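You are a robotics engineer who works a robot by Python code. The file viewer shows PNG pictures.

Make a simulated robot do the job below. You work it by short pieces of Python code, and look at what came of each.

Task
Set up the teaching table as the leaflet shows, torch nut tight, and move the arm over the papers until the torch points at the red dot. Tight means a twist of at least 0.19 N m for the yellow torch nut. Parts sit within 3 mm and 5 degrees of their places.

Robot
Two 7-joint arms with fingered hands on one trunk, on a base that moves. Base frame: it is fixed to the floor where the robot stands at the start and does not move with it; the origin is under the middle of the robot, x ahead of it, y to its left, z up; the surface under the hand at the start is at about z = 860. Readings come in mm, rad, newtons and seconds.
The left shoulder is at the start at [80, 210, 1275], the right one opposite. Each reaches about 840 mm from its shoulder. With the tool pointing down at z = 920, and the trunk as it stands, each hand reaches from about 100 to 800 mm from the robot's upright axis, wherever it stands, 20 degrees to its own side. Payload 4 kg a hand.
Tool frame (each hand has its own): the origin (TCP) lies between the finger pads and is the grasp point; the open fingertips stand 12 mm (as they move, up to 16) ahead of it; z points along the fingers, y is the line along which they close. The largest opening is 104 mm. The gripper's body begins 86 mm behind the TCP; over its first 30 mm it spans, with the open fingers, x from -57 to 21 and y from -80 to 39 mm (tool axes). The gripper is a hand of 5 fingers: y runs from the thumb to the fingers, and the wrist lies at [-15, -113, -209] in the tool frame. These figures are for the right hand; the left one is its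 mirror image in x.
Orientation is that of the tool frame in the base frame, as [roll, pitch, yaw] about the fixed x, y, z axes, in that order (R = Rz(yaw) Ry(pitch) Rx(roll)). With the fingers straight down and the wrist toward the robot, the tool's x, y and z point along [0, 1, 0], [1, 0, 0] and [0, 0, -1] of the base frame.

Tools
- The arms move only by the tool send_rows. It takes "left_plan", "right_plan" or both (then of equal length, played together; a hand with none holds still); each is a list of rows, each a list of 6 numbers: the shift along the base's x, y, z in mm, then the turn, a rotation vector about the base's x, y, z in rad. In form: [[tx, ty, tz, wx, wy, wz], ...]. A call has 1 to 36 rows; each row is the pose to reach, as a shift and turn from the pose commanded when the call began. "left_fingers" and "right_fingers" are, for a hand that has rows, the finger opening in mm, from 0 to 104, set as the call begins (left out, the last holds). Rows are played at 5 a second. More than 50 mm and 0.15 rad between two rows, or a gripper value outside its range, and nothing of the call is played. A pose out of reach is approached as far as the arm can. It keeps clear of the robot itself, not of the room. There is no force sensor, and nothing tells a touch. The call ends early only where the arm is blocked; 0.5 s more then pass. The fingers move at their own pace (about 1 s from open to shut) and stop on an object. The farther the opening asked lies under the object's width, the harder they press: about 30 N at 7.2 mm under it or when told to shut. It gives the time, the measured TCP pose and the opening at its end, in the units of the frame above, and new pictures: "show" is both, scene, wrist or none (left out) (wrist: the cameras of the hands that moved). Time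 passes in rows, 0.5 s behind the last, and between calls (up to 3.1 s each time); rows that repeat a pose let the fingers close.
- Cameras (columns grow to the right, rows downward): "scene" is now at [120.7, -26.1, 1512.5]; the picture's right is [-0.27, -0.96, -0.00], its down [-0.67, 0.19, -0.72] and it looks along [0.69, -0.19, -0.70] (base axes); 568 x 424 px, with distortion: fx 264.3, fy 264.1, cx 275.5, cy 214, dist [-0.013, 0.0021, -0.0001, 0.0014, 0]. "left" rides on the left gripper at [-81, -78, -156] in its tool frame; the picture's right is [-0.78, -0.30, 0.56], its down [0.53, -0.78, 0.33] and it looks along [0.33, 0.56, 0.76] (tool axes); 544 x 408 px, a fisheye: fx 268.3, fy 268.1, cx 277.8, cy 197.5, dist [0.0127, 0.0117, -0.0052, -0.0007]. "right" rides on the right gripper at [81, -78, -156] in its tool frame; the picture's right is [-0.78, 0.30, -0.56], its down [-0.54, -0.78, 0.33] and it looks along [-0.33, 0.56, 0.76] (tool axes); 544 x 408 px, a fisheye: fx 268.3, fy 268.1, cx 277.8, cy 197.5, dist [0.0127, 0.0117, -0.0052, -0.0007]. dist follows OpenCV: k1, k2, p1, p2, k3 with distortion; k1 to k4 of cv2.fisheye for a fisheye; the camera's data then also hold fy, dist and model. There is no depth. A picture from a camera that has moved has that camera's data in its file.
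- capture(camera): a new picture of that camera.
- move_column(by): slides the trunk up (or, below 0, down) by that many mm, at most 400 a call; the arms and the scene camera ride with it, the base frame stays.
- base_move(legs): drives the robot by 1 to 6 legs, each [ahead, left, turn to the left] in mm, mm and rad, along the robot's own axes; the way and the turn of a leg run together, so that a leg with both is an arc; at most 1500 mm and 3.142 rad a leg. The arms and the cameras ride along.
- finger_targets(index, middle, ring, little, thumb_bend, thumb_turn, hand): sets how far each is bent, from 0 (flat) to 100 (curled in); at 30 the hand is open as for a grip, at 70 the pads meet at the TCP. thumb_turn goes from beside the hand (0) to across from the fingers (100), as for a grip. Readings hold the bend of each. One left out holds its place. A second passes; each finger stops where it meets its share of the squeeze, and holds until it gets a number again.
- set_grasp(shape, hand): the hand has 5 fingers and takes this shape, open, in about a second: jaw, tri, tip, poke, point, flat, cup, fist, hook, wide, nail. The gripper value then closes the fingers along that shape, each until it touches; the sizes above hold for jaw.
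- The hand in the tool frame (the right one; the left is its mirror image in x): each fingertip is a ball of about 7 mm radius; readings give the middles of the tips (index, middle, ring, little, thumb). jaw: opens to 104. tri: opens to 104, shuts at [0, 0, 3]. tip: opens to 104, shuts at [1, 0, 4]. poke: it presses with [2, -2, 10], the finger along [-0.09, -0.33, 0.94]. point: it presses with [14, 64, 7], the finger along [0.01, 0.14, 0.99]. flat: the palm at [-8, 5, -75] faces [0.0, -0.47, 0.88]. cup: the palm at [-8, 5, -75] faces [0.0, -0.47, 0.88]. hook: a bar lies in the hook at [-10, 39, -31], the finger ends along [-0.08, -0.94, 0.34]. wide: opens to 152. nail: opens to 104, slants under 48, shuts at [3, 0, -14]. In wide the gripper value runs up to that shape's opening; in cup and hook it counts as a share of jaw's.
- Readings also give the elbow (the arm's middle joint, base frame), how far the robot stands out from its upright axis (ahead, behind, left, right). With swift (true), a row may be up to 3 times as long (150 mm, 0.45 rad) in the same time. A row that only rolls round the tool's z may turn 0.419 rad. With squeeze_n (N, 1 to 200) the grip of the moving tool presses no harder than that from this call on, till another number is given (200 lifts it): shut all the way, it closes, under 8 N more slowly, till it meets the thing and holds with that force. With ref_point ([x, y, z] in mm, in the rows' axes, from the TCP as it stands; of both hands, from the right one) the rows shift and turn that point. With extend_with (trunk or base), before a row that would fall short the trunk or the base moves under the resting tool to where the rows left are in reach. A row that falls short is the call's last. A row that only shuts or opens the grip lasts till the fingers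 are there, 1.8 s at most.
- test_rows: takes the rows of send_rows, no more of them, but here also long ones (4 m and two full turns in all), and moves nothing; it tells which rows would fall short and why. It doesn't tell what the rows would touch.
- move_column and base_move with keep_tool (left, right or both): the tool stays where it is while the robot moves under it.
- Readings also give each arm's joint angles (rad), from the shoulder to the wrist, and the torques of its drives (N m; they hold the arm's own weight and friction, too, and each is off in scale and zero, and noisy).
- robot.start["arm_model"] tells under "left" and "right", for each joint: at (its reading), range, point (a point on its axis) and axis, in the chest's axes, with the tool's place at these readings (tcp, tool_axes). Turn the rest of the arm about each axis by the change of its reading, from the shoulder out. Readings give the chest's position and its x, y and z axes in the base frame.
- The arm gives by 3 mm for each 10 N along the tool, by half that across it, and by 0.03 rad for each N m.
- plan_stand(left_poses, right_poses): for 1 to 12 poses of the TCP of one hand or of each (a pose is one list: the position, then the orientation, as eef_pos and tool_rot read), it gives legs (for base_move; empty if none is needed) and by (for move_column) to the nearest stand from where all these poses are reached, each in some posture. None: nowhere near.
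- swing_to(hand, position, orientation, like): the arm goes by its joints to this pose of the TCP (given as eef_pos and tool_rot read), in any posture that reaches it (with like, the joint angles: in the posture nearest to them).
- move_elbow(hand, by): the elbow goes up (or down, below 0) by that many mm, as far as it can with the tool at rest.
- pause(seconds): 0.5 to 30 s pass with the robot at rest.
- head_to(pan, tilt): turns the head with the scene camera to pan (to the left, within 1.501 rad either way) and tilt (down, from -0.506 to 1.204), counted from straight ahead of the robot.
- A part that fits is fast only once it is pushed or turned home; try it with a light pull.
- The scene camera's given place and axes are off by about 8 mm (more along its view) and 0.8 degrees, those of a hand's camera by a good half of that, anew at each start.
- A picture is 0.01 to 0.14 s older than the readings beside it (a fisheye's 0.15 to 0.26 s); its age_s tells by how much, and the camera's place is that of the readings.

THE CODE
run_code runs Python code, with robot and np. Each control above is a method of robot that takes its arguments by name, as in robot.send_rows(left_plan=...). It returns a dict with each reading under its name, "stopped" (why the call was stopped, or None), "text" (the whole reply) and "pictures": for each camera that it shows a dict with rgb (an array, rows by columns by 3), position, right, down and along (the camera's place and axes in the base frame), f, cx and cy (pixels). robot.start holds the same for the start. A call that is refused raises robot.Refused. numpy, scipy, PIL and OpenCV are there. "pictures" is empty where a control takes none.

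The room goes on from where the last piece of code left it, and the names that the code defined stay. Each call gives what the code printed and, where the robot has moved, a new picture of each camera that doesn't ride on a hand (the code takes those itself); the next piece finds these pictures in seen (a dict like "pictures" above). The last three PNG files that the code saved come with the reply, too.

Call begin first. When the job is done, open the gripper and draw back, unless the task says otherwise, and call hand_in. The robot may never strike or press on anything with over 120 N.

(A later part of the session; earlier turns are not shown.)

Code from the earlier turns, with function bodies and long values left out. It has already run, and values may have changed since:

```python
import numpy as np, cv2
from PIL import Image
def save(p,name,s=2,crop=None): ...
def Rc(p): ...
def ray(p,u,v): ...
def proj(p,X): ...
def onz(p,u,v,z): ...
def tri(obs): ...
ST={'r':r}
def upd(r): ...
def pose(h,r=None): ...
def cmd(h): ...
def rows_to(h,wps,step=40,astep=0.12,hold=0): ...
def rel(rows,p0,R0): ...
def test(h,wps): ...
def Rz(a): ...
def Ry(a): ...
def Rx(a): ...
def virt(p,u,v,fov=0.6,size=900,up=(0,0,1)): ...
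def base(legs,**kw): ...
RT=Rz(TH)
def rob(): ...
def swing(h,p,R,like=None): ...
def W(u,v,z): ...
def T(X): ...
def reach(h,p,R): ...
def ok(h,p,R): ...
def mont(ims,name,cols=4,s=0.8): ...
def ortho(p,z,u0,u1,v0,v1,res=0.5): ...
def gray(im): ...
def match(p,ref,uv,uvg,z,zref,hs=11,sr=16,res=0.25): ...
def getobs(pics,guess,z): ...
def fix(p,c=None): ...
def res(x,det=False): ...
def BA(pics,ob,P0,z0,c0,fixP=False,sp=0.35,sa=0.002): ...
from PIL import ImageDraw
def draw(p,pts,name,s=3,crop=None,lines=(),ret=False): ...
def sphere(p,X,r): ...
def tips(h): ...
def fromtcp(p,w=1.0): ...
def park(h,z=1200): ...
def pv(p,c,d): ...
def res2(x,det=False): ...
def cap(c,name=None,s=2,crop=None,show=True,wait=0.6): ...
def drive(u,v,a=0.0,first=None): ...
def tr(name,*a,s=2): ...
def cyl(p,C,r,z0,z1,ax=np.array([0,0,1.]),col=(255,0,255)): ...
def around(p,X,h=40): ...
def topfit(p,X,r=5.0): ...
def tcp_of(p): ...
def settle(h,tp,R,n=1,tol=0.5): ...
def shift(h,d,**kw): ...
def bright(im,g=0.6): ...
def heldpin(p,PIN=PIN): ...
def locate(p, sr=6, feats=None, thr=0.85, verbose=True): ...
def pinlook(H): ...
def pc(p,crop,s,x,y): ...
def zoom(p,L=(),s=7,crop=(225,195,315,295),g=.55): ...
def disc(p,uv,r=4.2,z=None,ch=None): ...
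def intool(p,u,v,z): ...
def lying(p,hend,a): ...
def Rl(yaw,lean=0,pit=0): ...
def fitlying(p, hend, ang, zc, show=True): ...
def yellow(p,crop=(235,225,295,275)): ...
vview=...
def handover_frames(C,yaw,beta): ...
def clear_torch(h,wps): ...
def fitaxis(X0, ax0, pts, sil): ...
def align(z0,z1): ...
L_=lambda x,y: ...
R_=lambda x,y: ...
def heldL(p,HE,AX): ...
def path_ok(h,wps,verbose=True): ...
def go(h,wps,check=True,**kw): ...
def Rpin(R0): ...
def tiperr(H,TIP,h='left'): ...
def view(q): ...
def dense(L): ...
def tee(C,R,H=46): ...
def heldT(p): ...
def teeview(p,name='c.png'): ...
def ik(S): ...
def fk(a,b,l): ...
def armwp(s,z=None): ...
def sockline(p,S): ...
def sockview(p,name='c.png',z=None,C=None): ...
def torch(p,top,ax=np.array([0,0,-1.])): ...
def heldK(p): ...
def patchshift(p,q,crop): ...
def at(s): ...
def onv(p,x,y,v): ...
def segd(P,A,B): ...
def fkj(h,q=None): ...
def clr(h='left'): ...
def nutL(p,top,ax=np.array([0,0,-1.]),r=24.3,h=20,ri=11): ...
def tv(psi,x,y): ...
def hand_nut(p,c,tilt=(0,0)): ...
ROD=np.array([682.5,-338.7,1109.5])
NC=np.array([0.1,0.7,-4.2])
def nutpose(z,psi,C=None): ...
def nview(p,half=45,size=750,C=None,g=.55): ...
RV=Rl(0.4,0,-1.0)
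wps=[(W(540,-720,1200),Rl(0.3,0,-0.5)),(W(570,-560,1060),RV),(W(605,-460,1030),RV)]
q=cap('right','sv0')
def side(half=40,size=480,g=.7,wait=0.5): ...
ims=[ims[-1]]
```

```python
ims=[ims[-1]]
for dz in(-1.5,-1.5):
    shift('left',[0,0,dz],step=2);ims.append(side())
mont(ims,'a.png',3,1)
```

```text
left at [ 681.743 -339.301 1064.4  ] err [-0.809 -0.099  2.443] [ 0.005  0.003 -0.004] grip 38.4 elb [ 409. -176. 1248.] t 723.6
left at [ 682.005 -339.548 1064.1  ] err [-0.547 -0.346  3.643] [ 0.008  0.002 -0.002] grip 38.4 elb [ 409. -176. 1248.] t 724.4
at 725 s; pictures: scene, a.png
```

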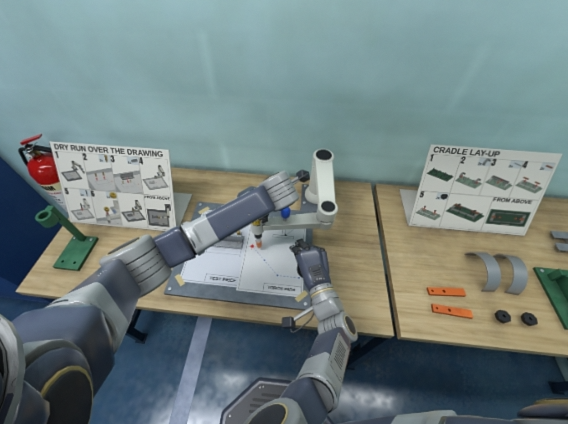

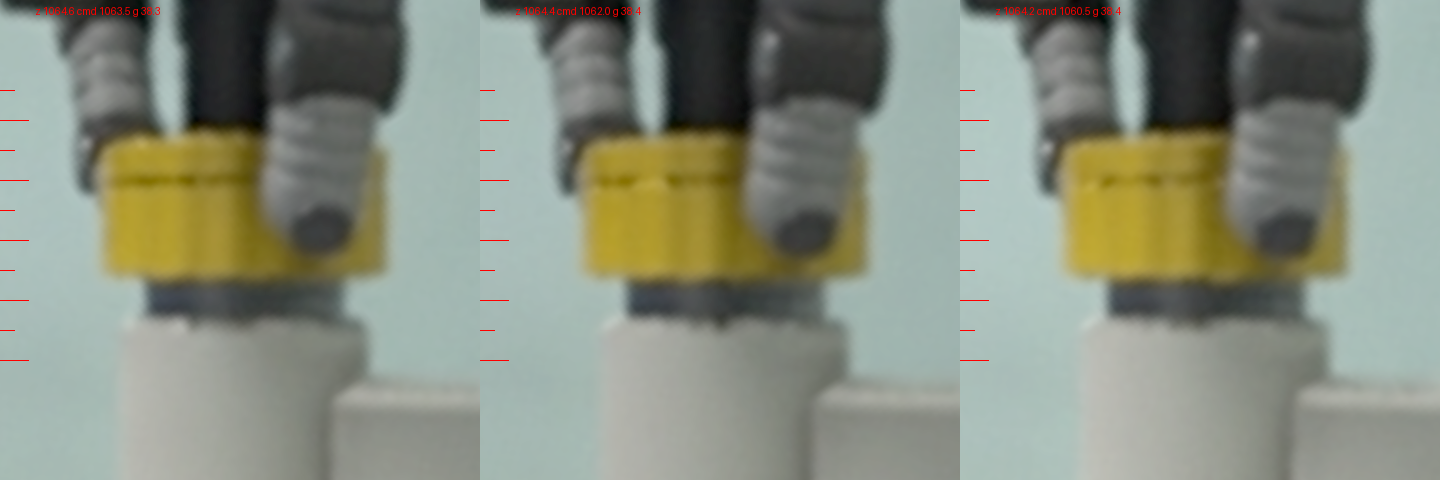

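```python
def tq(h='left'):
    P,A=fkj(h);return np.array(ST['r'][h+'_joint torques']),A[:,2]
def yawof(h='left'):
    R=pose(h)[1];y=RT.T@R[:,1];return np.arctan2(y[1],y[0])
def topv(p,size=480,half=34,g=.6):
    # view of the nut's top in the tool frame
    t,R=tcp_of(p);gq=(np.arange(size)-size/2)/(size/2)*half
    X=t+R@NC+gq[None,:,None]*(-R[:,0])+gq[:,None,None]*(-R[:,1])
    return bright(cv2.remap(p['rgb'],*[proj(p,X).astype(np.float32)[...,i] for i in(0,1)],cv2.INTER_CUBIC),g)
CEN=ROD.copy();CEN[:2]=[682.7,-338.7]
LOG=[]
def turn(psi,z,pic=True,astep=0.1,**kw):
    r=go('left',nutpose(z,psi,CEN),astep=astep,quiet=True,check=False,**kw)
    s=side(wait=0.5);p=cap('left',wait=0)
    t,a=tq();print('psi %.2f yaw %.3f'%(psi,yawof()),'pos',T(pose('left')[0]).round(1),'tq',t[4:],'az',a[4:].round(2),'g',ST['r']['left_grip_width'],np.array(ST['r']['left_fingertips'])[[0,1,4]].round(1).tolist())
    LOG.append((psi,s,p));return s,topv(p)
o=[turn(a,z) for a,z in((0.8,1061),(0.4,1061),(0.0,1061),(-0.4,1060.5))]
mont([a for a,b in o]+[b for a,b in o],'a.png',4,1)
```

```text
psi 0.80 yaw 0.798 pos [ 681.8 -339.6 1064.2] tq [-0.09 -0.21 -0.14] az [-0.04 -0.6   0.8 ] g 38.1 [[-7.5, 26.8, 4.3], [9.5, 27.3, 4.1], [0.3, -28.1, 2.8]]
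psi 0.40 yaw 0.400 pos [ 681.8 -339.4 1064.1] tq [ 0.07  0.11 -0.2 ] az [-0.04 -0.58  0.8 ] g 38.1 [[-7.5, 26.8, 4.3], [8.6, 27.4, 4.1], [0.3, -28.1, 2.8]]
psi 0.00 yaw -0.002 pos [ 681.7 -339.4 1064. ] tq [-0.09  0.09 -0.2 ] az [-0.02 -0.48  0.79] g 38.5 [[-9.0, 26.7, 3.6], [8.6, 27.4, 4.1], [1.6, -27.0, 2.5]]
psi -0.40 yaw -0.400 pos [ 681.2 -337.9 1064.1] tq [-0.16  0.42 -0.26] az [ 0.05 -0.24  0.79] g 38.3 [[-7.4, 26.6, 4.5], [8.6, 27.4, 4.1], [-0.1, -27.9, 2.7]]
at 731 s; pictures: scene, a.png
```

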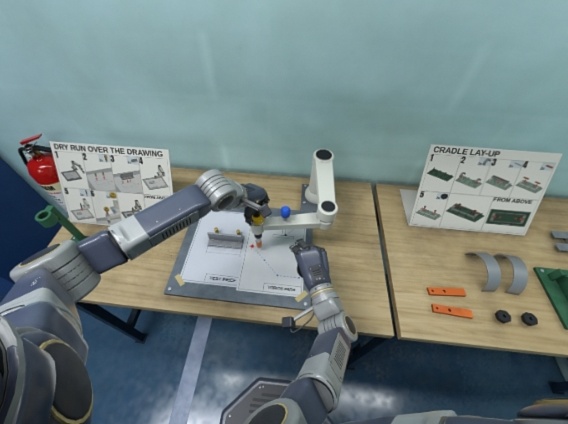

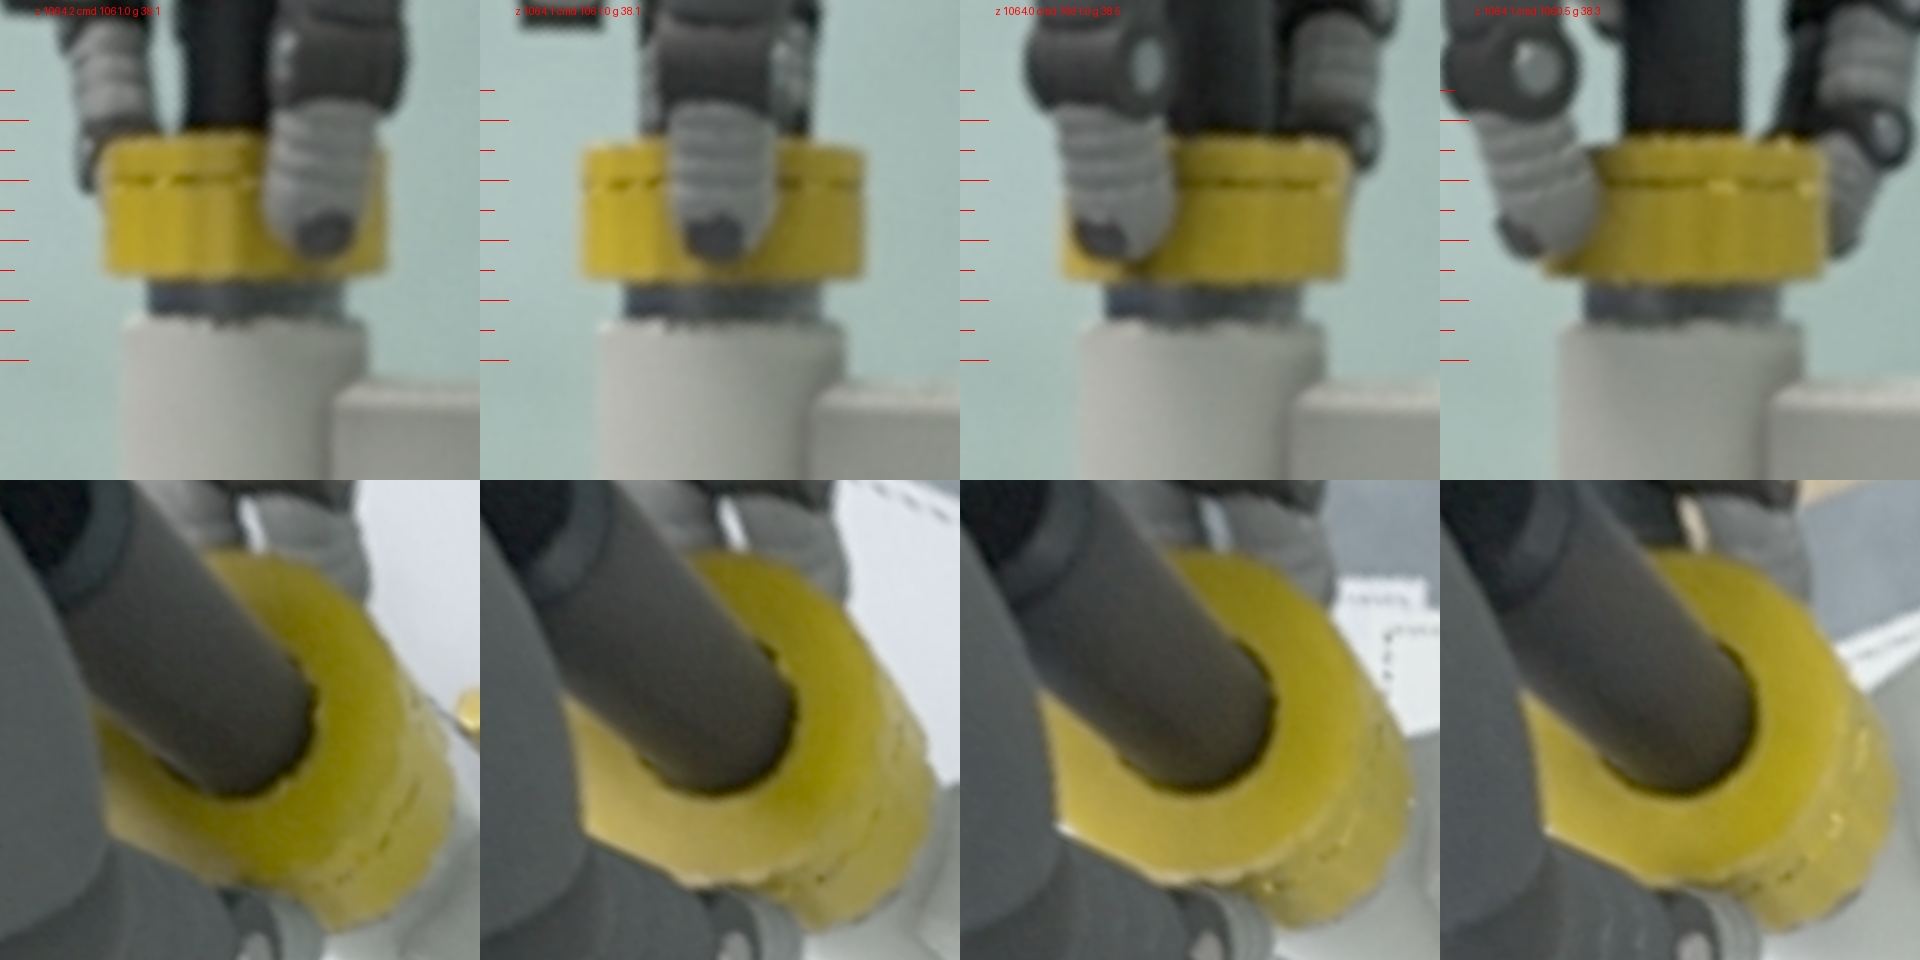

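```python
o=[turn(a,z) for a,z in((-0.7,1060.5),(-1.0,1060.5))]
print(ST['r']['left_joint angles'])
go('left',nutpose(1063.5,-1.0,CEN),quiet=True)
r=go('left',(None,None),hold=3,fing=58)
o.append((side(),topv(cap('left',wait=0))))
o.append(turn(1.0,1063.5,astep=0.14))
print(ST['r']['left_joint angles'])
mont([a for a,b in o]+[b for a,b in o],'a.png',4,1)
```

```text
psi -0.70 yaw -0.697 pos [ 681.4 -337.7 1064. ] tq [-0.02  0.52 -0.26] az [0.1  0.05 0.79] g 38.3 [[-7.4, 26.6, 4.5], [8.6, 27.4, 4.1], [-0.1, -27.9, 2.7]]
psi -1.00 yaw -0.996 pos [ 681.5 -337.5 1063.9] tq [ 0.08  0.36 -0.24] az [0.12 0.35 0.79] g 38.1 [[-9.8, 26.5, 3.9], [8.6, 27.4, 4.1], [-0.1, -27.9, 2.7]]
[0.67, 1.051, -1.501, 1.203, 1.415, -0.874, -0.607]
left at [ 681.767 -337.377 1064.5  ] err [-0.471  0.788  1.   ] [-0.    -0.003  0.005] grip 58.5 elb [ 380.  -62. 1301.] t 736.7
psi 1.00 yaw 1.003 pos [ 682.3 -338.6 1064.3] tq [-0.64 -0.22 -0.09] az [-0.   -0.59  0.8 ] g 58.5 [[-8.7, 37.7, 4.1], [8.1, 36.4, 4.6], [0.3, -36.3, 3.2]]
[0.14, 0.918, -1.204, 1.131, 0.206, -1.745, 1.803]
at 742 s; pictures: scene, a.png
```

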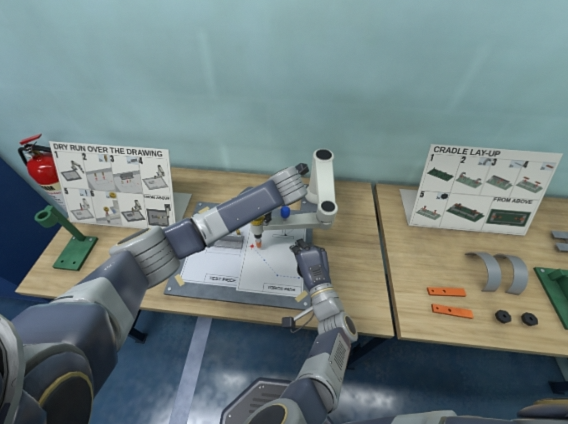

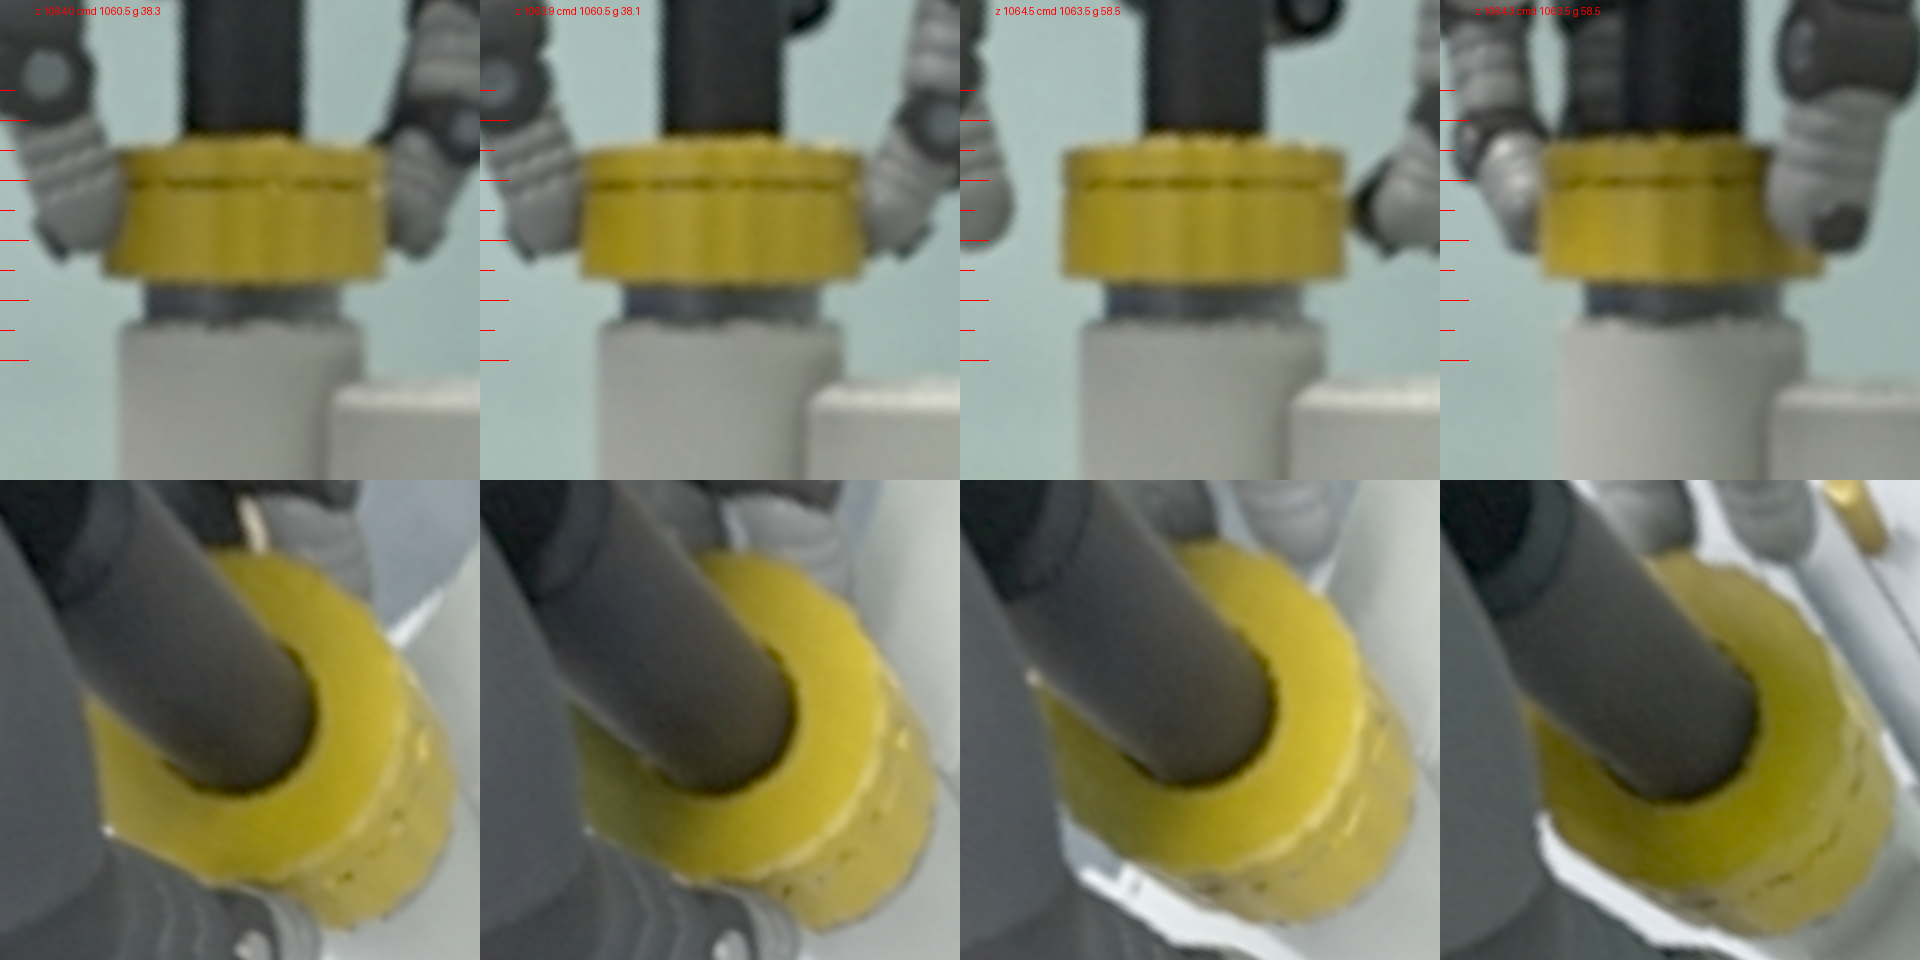

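```python
def gap(s,cols=(180,250)):
    a=s[:,cols[0]:cols[1]].astype(float).mean(1);ye=(a[:,0]+a[:,1])/2-a[:,2];bl=a[:,2]
    y0=np.median(ye[210:250]);i=230
    while ye[i]>y0/2: i+=1
    yb=i-1+(ye[i-1]-y0/2)/(ye[i-1]-ye[i])
    i=230
    while ye[i]>y0/2: i-=1
    yt=i+(y0/2-ye[i])/(ye[i+1]-ye[i])
    b=s[:,440:470].astype(float).mean(1);g_=b[:,1]-b[:,0];h=(np.median(g_[330:360])+np.median(g_[420:450]))/2;i=350
    while g_[i]>h: i+=1
    yl=i-1+(g_[i-1]-h)/(g_[i-1]-g_[i])
    return np.round([(yl-yb)/6,(yl-yt)/6,yl/6],2)
for psi,s,p in LOG: print(psi,gap(s))
def stroke(z=1063,press=2.5,a0=1.0,a1=-1.0,mid=(0.0,),fing=35,sq=20,back=True):
    go('left',nutpose(z,a0,CEN),quiet=True)
    go('left',(None,None),hold=4,fing=fing,squeeze_n=sq,quiet=True)
    o=[turn(a,z-press) for a in (a0-0.1,)+tuple(mid)+(a1,)]
    if back:
        go('left',nutpose(z,a1,CEN),quiet=True)
        go('left',(None,None),hold=3,fing=58,quiet=True)
        s=side();o.append((s,topv(cap('left',wait=0))));print('gap',gap(s))
        go('left',nutpose(z,a0,CEN),astep=0.14,quiet=True,check=False)
    return o
o=stroke()
mont([a for a,b in o]+[b for a,b in o],'a.png',4,1)
```

```text
0.8 [17.33 41.17 63.49]
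0.4 [14.99 31.87 63.18]
0.0 [15.69 40.   63.17]
-0.4 [15.81 40.45 62.85]
-0.7 [15.81 39.89 62.73]
-1.0 [15.68 40.06 62.71]
1.0 [16.84 40.89 63.71]
psi 0.90 yaw 0.903 pos [ 681.8 -338.9 1063.8] tq [-0.48 -0.06 -0.24] az [-0.01 -0.6   0.8 ] g 39.2 [[-8.9, 27.7, 4.1], [8.2, 27.3, 2.1], [-0.5, -27.0, 2.7]]
psi 0.00 yaw -0.001 pos [ 682.  -338.8 1063.7] tq [-0.19  0.41 -0.15] az [ 0.   -0.49  0.79] g 39.1 [[-7.7, 27.5, 4.3], [8.7, 26.6, 3.9], [0.6, -27.2, 2.4]]
psi -1.00 yaw -1.002 pos [ 682.5 -338.8 1062.6] tq [ 0.5   0.3  -0.06] az [0.14 0.34 0.79] g 39.0 [[-7.7, 27.5, 4.3], [8.7, 26.6, 3.9], [0.6, -27.2, 2.4]]
gap [14.83 39.26 62.84]
at 758 s; pictures: scene, a.png
```

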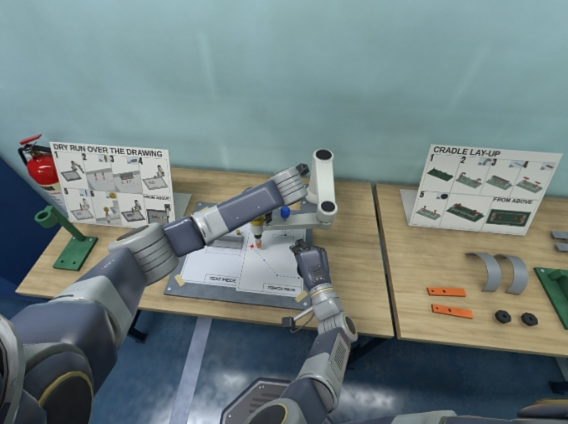

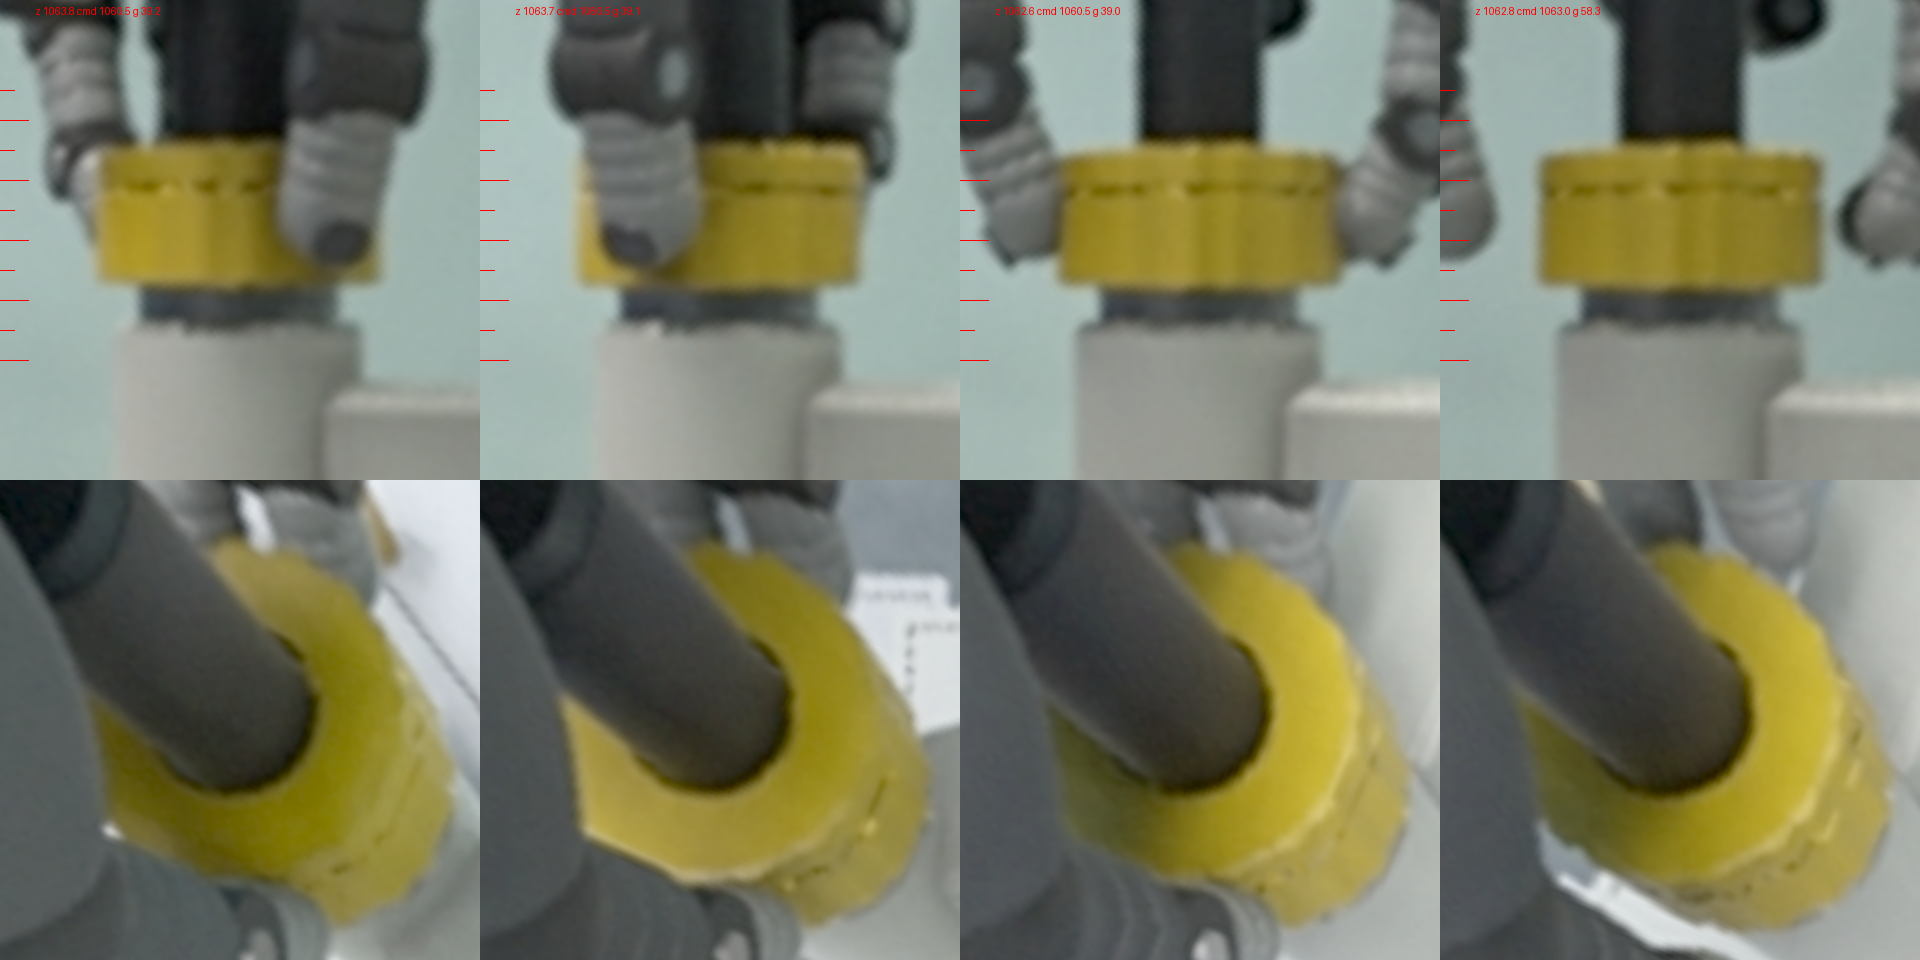

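```python
o=stroke(z=1062.5,press=2,mid=())
o2=stroke(z=1061.7,press=2,mid=())
o=[o[1],o[2],o2[1],o2[2]]
mont([a for a,b in o]+[b for a,b in o],'a.png',4,1)
```

```text
psi 0.90 yaw 0.900 pos [ 682.8 -340.1 1062.4] tq [-0.25 -0.32 -0.24] az [ 0.01 -0.6   0.8 ] g 39.0 [[-9.0, 26.9, 4.1], [9.2, 27.1, 4.4], [0.7, -28.4, 2.5]]
psi -1.00 yaw -1.000 pos [ 682.3 -339.4 1062.7] tq [ 0.31  0.24 -0.15] az [0.17 0.33 0.79] g 39.1 [[-7.4, 26.9, 3.9], [8.2, 27.8, 3.9], [0.7, -28.4, 2.5]]
gap [14.32 39.49 62.87]
psi 0.90 yaw 0.899 pos [ 683.1 -339.8 1061. ] tq [-0.32  0.13 -0.15] az [ 0.04 -0.59  0.8 ] g 38.6 [[-8.4, 26.1, 4.1], [9.1, 27.4, 4.8], [-0.1, -28.0, 2.9]]
psi -1.00 yaw -0.998 pos [ 682.8 -338.1 1059.4] tq [ 0.49  0.42 -0.11] az [0.2  0.34 0.8 ] g 38.2 [[-9.4, 24.5, 3.5], [7.5, 27.4, 4.0], [-0.1, -28.0, 2.9]]
gap [13.76 38.44 62.86]
at 788 s; pictures: scene, a.png
```

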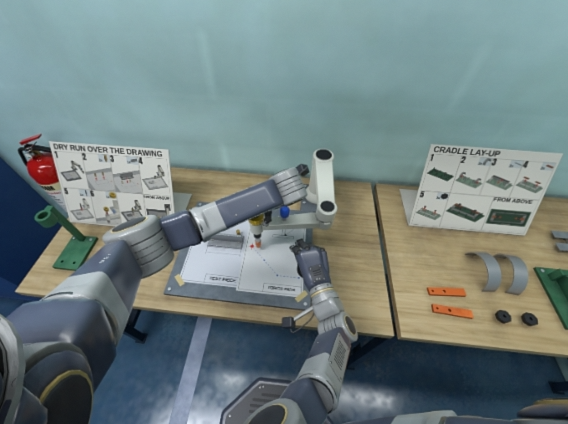

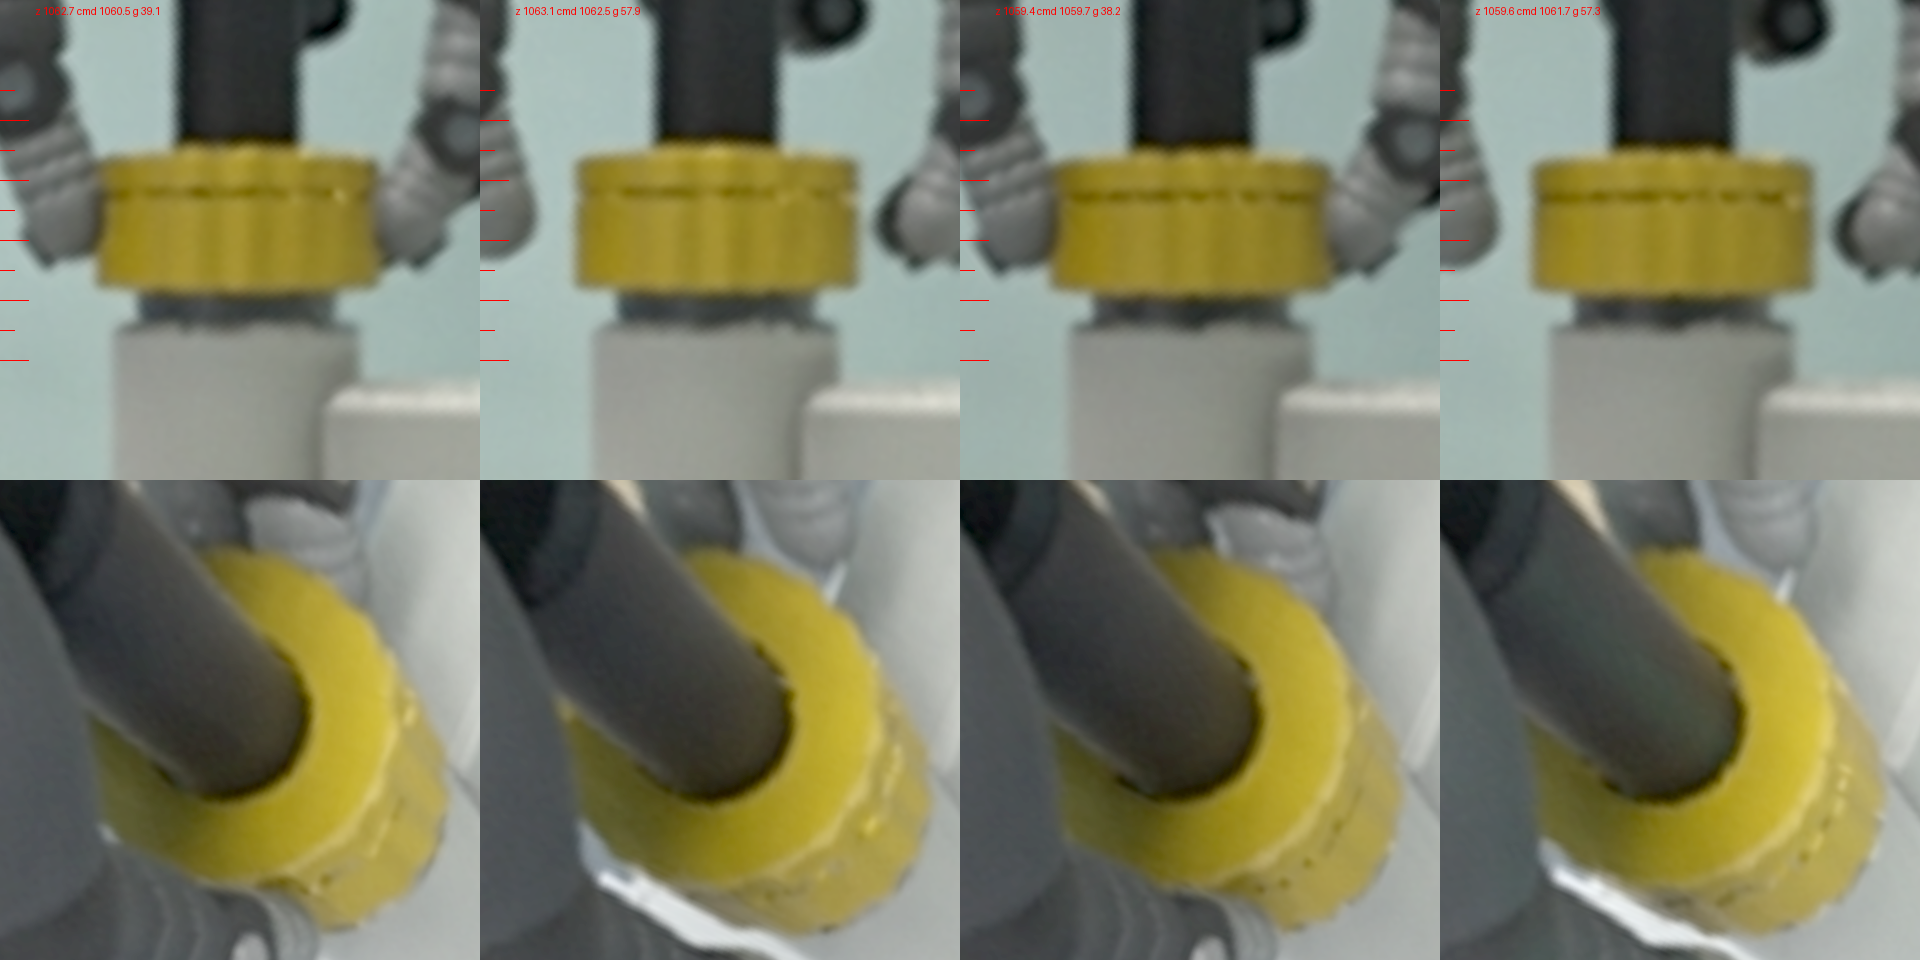

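```python
o=stroke(z=1062,press=1,mid=(0.3,-0.4))
o2=stroke(z=1061.5,press=1,mid=(0.3,-0.4))
o=[o[-2],o[-1],o2[-2],o2[-1]]
mont([a for a,b in o]+[b for a,b in o],'a.png',4,1)
```

```text
psi 0.90 yaw 0.900 pos [ 683.6 -338.8 1061.6] tq [-0.31  0.02 -0.08] az [ 0.05 -0.59  0.8 ] g 39.3 [[-9.1, 27.8, 3.8], [9.0, 27.8, 3.8], [-0.1, -27.5, 2.9]]
psi 0.30 yaw 0.305 pos [ 681.7 -336.8 1063.1] tq [-0.4   0.05 -0.14] az [ 0.07 -0.59  0.8 ] g 38.9 [[-9.1, 27.8, 3.8], [8.7, 27.9, 4.6], [-0.9, -27.7, 3.1]]
psi -0.40 yaw -0.393 pos [ 681.4 -337.1 1062.9] tq [-0.16  1.22 -0.14] az [ 0.17 -0.32  0.8 ] g 39.4 [[-8.0, 26.5, 4.0], [9.1, 27.6, 3.3], [-0.4, -27.2, 3.4]]
psi -1.00 yaw -0.998 pos [ 681.4 -337.5 1061.3] tq [ 0.67  0.84 -0.04] az [0.22 0.34 0.79] g 38.7 [[-9.4, 26.5, 4.0], [7.7, 27.8, 3.5], [0.1, -27.3, 3.2]]
gap [13.55 38.17 63.1 ]
psi 0.90 yaw 0.905 pos [ 683.6 -339.4 1062.6] tq [-0.45  0.16 -0.11] az [ 0.08 -0.58  0.8 ] g 38.8 [[-9.4, 28.3, 3.1], [9.3, 27.0, 4.6], [-1.5, -27.2, 3.0]]
psi 0.30 yaw 0.308 pos [ 683.1 -339.  1062.5] tq [-0.45  0.3  -0.14] az [ 0.1  -0.59  0.8 ] g 39.4 [[-8.9, 27.7, 3.5], [8.8, 28.5, 4.4], [0.5, -26.8, 3.4]]
psi -0.40 yaw -0.397 pos [ 683.4 -337.7 1060.3] tq [-0.35  0.88 -0.19] az [ 0.21 -0.34  0.8 ] g 39.5 [[-7.7, 28.0, 4.5], [9.9, 26.0, 4.2], [-0.9, -27.3, 2.8]]
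psi -1.00 yaw -0.998 pos [ 683.4 -337.3 1060. ] tq [ 0.67  0.53 -0.13] az [0.24 0.34 0.8 ] g 39.2 [[-9.2, 28.5, 4.2], [8.5, 28.7, 2.5], [-0.6, -26.8, 3.0]]
gap [12.72 37.26 62.3 ]
at 821 s; pictures: scene, a.png
```

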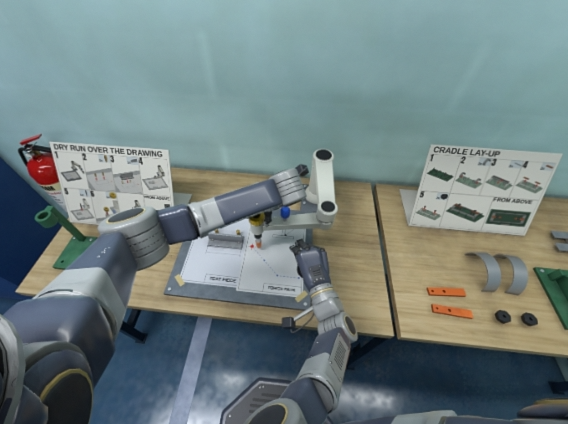

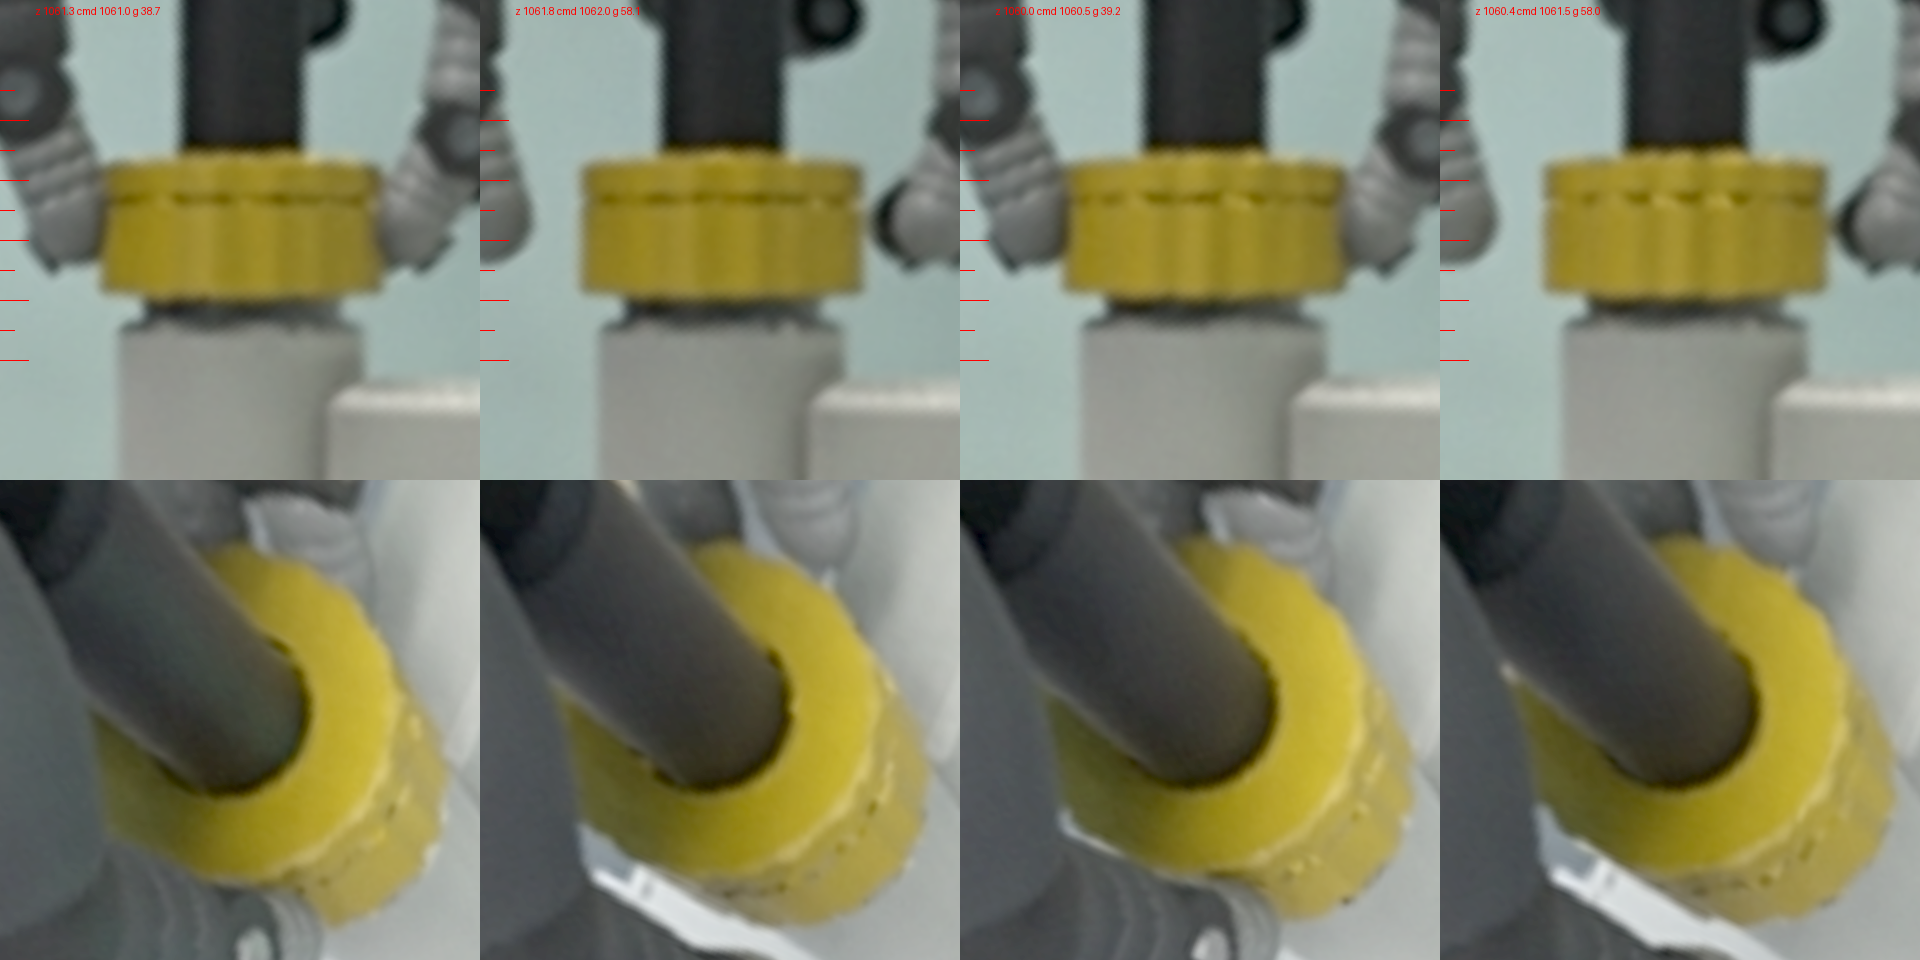

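```python
o=stroke(z=1061,press=1,mid=(0.3,-0.4))
o2=stroke(z=1060.5,press=1,mid=(0.3,-0.4))
o=[o[-2],o[-1],o2[-2],o2[-1]]
mont([a for a,b in o]+[b for a,b in o],'a.png',4,1)
print(ST['r']['left_joint angles'],ST['r']['chest position'])
```

```text
psi 0.90 yaw 0.903 pos [ 681.9 -338.4 1060.7] tq [-0.13  0.04 -0.21] az [ 0.12 -0.57  0.8 ] g 39.0 [[-7.5, 28.0, 4.5], [8.9, 26.8, 3.4], [-0.2, -28.2, 3.0]]
psi 0.30 yaw 0.301 pos [ 682.4 -338.  1060.9] tq [-0.45  0.31 -0.15] az [ 0.14 -0.6   0.8 ] g 38.3 [[-9.6, 26.7, 4.1], [8.5, 27.3, 3.6], [-0.2, -28.2, 3.0]]
psi -0.40 yaw -0.396 pos [ 682.4 -338.9 1060.2] tq [-0.23  0.72 -0.2 ] az [ 0.26 -0.37  0.79] g 39.0 [[-8.2, 27.7, 3.3], [7.9, 25.9, 4.2], [0.1, -27.4, 3.3]]
psi -1.00 yaw -1.003 pos [ 682.6 -338.7 1060.2] tq [ 0.47  0.78 -0.12] az [0.27 0.35 0.79] g 38.8 [[-9.1, 28.0, 4.4], [9.2, 26.7, 4.1], [0.1, -27.4, 3.3]]
gap [12.17 37.32 62.42]
psi 0.90 yaw 0.903 pos [ 682.  -339.5 1061. ] tq [-0.5   0.11 -0.12] az [ 0.15 -0.57  0.8 ] g 38.8 [[-9.9, 27.3, 3.7], [8.6, 28.4, 4.1], [-0.7, -26.4, 3.0]]
psi 0.30 yaw 0.304 pos [ 682.6 -338.2 1061.3] tq [-0.46 -0.15 -0.19] az [ 0.19 -0.6   0.8 ] g 38.6 [[-8.6, 26.5, 5.1], [8.6, 28.4, 4.1], [-1.7, -28.0, 2.6]]
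psi -0.40 yaw -0.401 pos [ 683.  -338.1 1061.2] tq [-0.58  0.83 -0.09] az [ 0.31 -0.4   0.79] g 39.5 [[-8.6, 26.5, 5.1], [8.6, 28.4, 4.1], [0.3, -27.5, 2.8]]
psi -1.00 yaw -0.997 pos [ 682.7 -338.  1059.8] tq [ 0.53  0.62 -0.1 ] az [0.32 0.35 0.8 ] g 39.0 [[-8.6, 26.5, 5.1], [8.6, 28.4, 4.1], [0.3, -27.5, 2.8]]
gap [11.4  36.3  62.19]
[0.187, 1.124, -1.569, 1.124, 0.571, -1.653, 2.0] [286.3, -978.6, 1448.3]
at 856 s; pictures: scene, a.png
```

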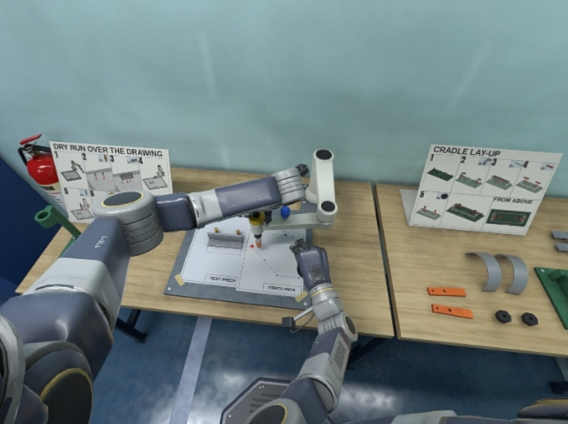

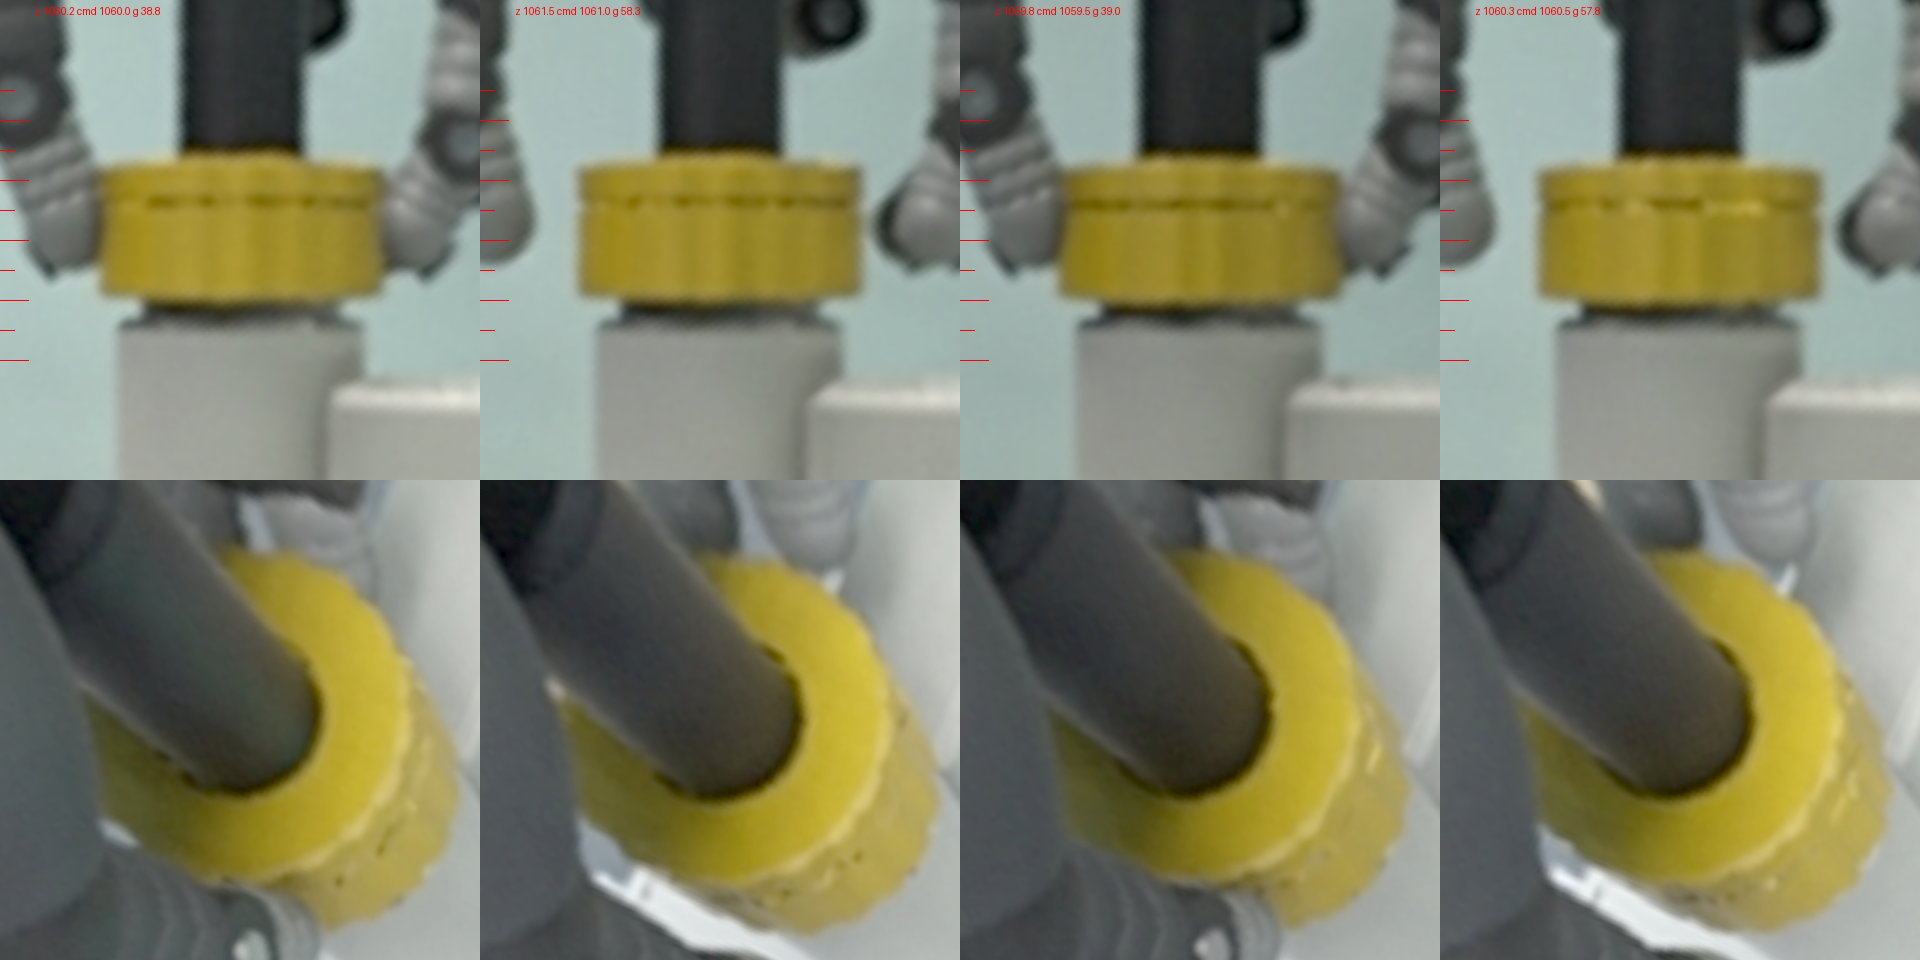

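```python
o=stroke(z=1060,press=1,mid=(0.5,0.1,-0.3,-0.65))
o=o[-4:]
mont([a for a,b in o]+[b for a,b in o],'a.png',4,1)
```

```text
psi 0.90 yaw 0.900 pos [ 682.9 -338.2 1060.4] tq [-0.49 -0.01 -0.18] az [ 0.2  -0.56  0.8 ] g 39.1 [[-8.2, 27.2, 4.5], [8.8, 26.3, 4.1], [-0.8, -28.5, 2.4]]
psi 0.50 yaw 0.499 pos [ 682.7 -337.8 1060.3] tq [-0.5  -0.28 -0.17] az [ 0.23 -0.6   0.8 ] g 38.7 [[-8.9, 26.5, 4.0], [8.8, 26.3, 4.1], [-0.8, -28.5, 2.4]]
psi 0.10 yaw 0.095 pos [ 682.  -338.2 1060.2] tq [-0.15  0.02 -0.18] az [ 0.27 -0.59  0.8 ] g 38.4 [[-8.9, 26.5, 4.0], [9.6, 27.8, 3.6], [-0.2, -27.2, 3.1]]
psi -0.30 yaw -0.295 pos [ 682.2 -339.3 1059. ] tq [-0.22  0.41 -0.06] az [ 0.35 -0.48  0.8 ] g 38.4 [[-8.3, 26.7, 3.9], [9.6, 27.8, 3.6], [-1.8, -27.1, 2.2]]
psi -0.65 yaw -0.650 pos [ 681.6 -338.4 1059.1] tq [ 0.01  0.56 -0.16] az [ 0.44 -0.15  0.8 ] g 38.5 [[-9.2, 27.7, 4.0], [8.8, 26.4, 4.1], [0.0, -27.7, 3.4]]
psi -1.00 yaw -1.000 pos [ 682.1 -338.  1058.1] tq [ 0.26  0.27 -0.14] az [0.34 0.35 0.8 ] g 39.5 [[-8.3, 27.3, 4.6], [8.1, 28.6, 4.2], [-0.2, -27.2, 3.5]]
gap [10.9  35.97 62.31]
at 876 s; pictures: scene, a.png
```

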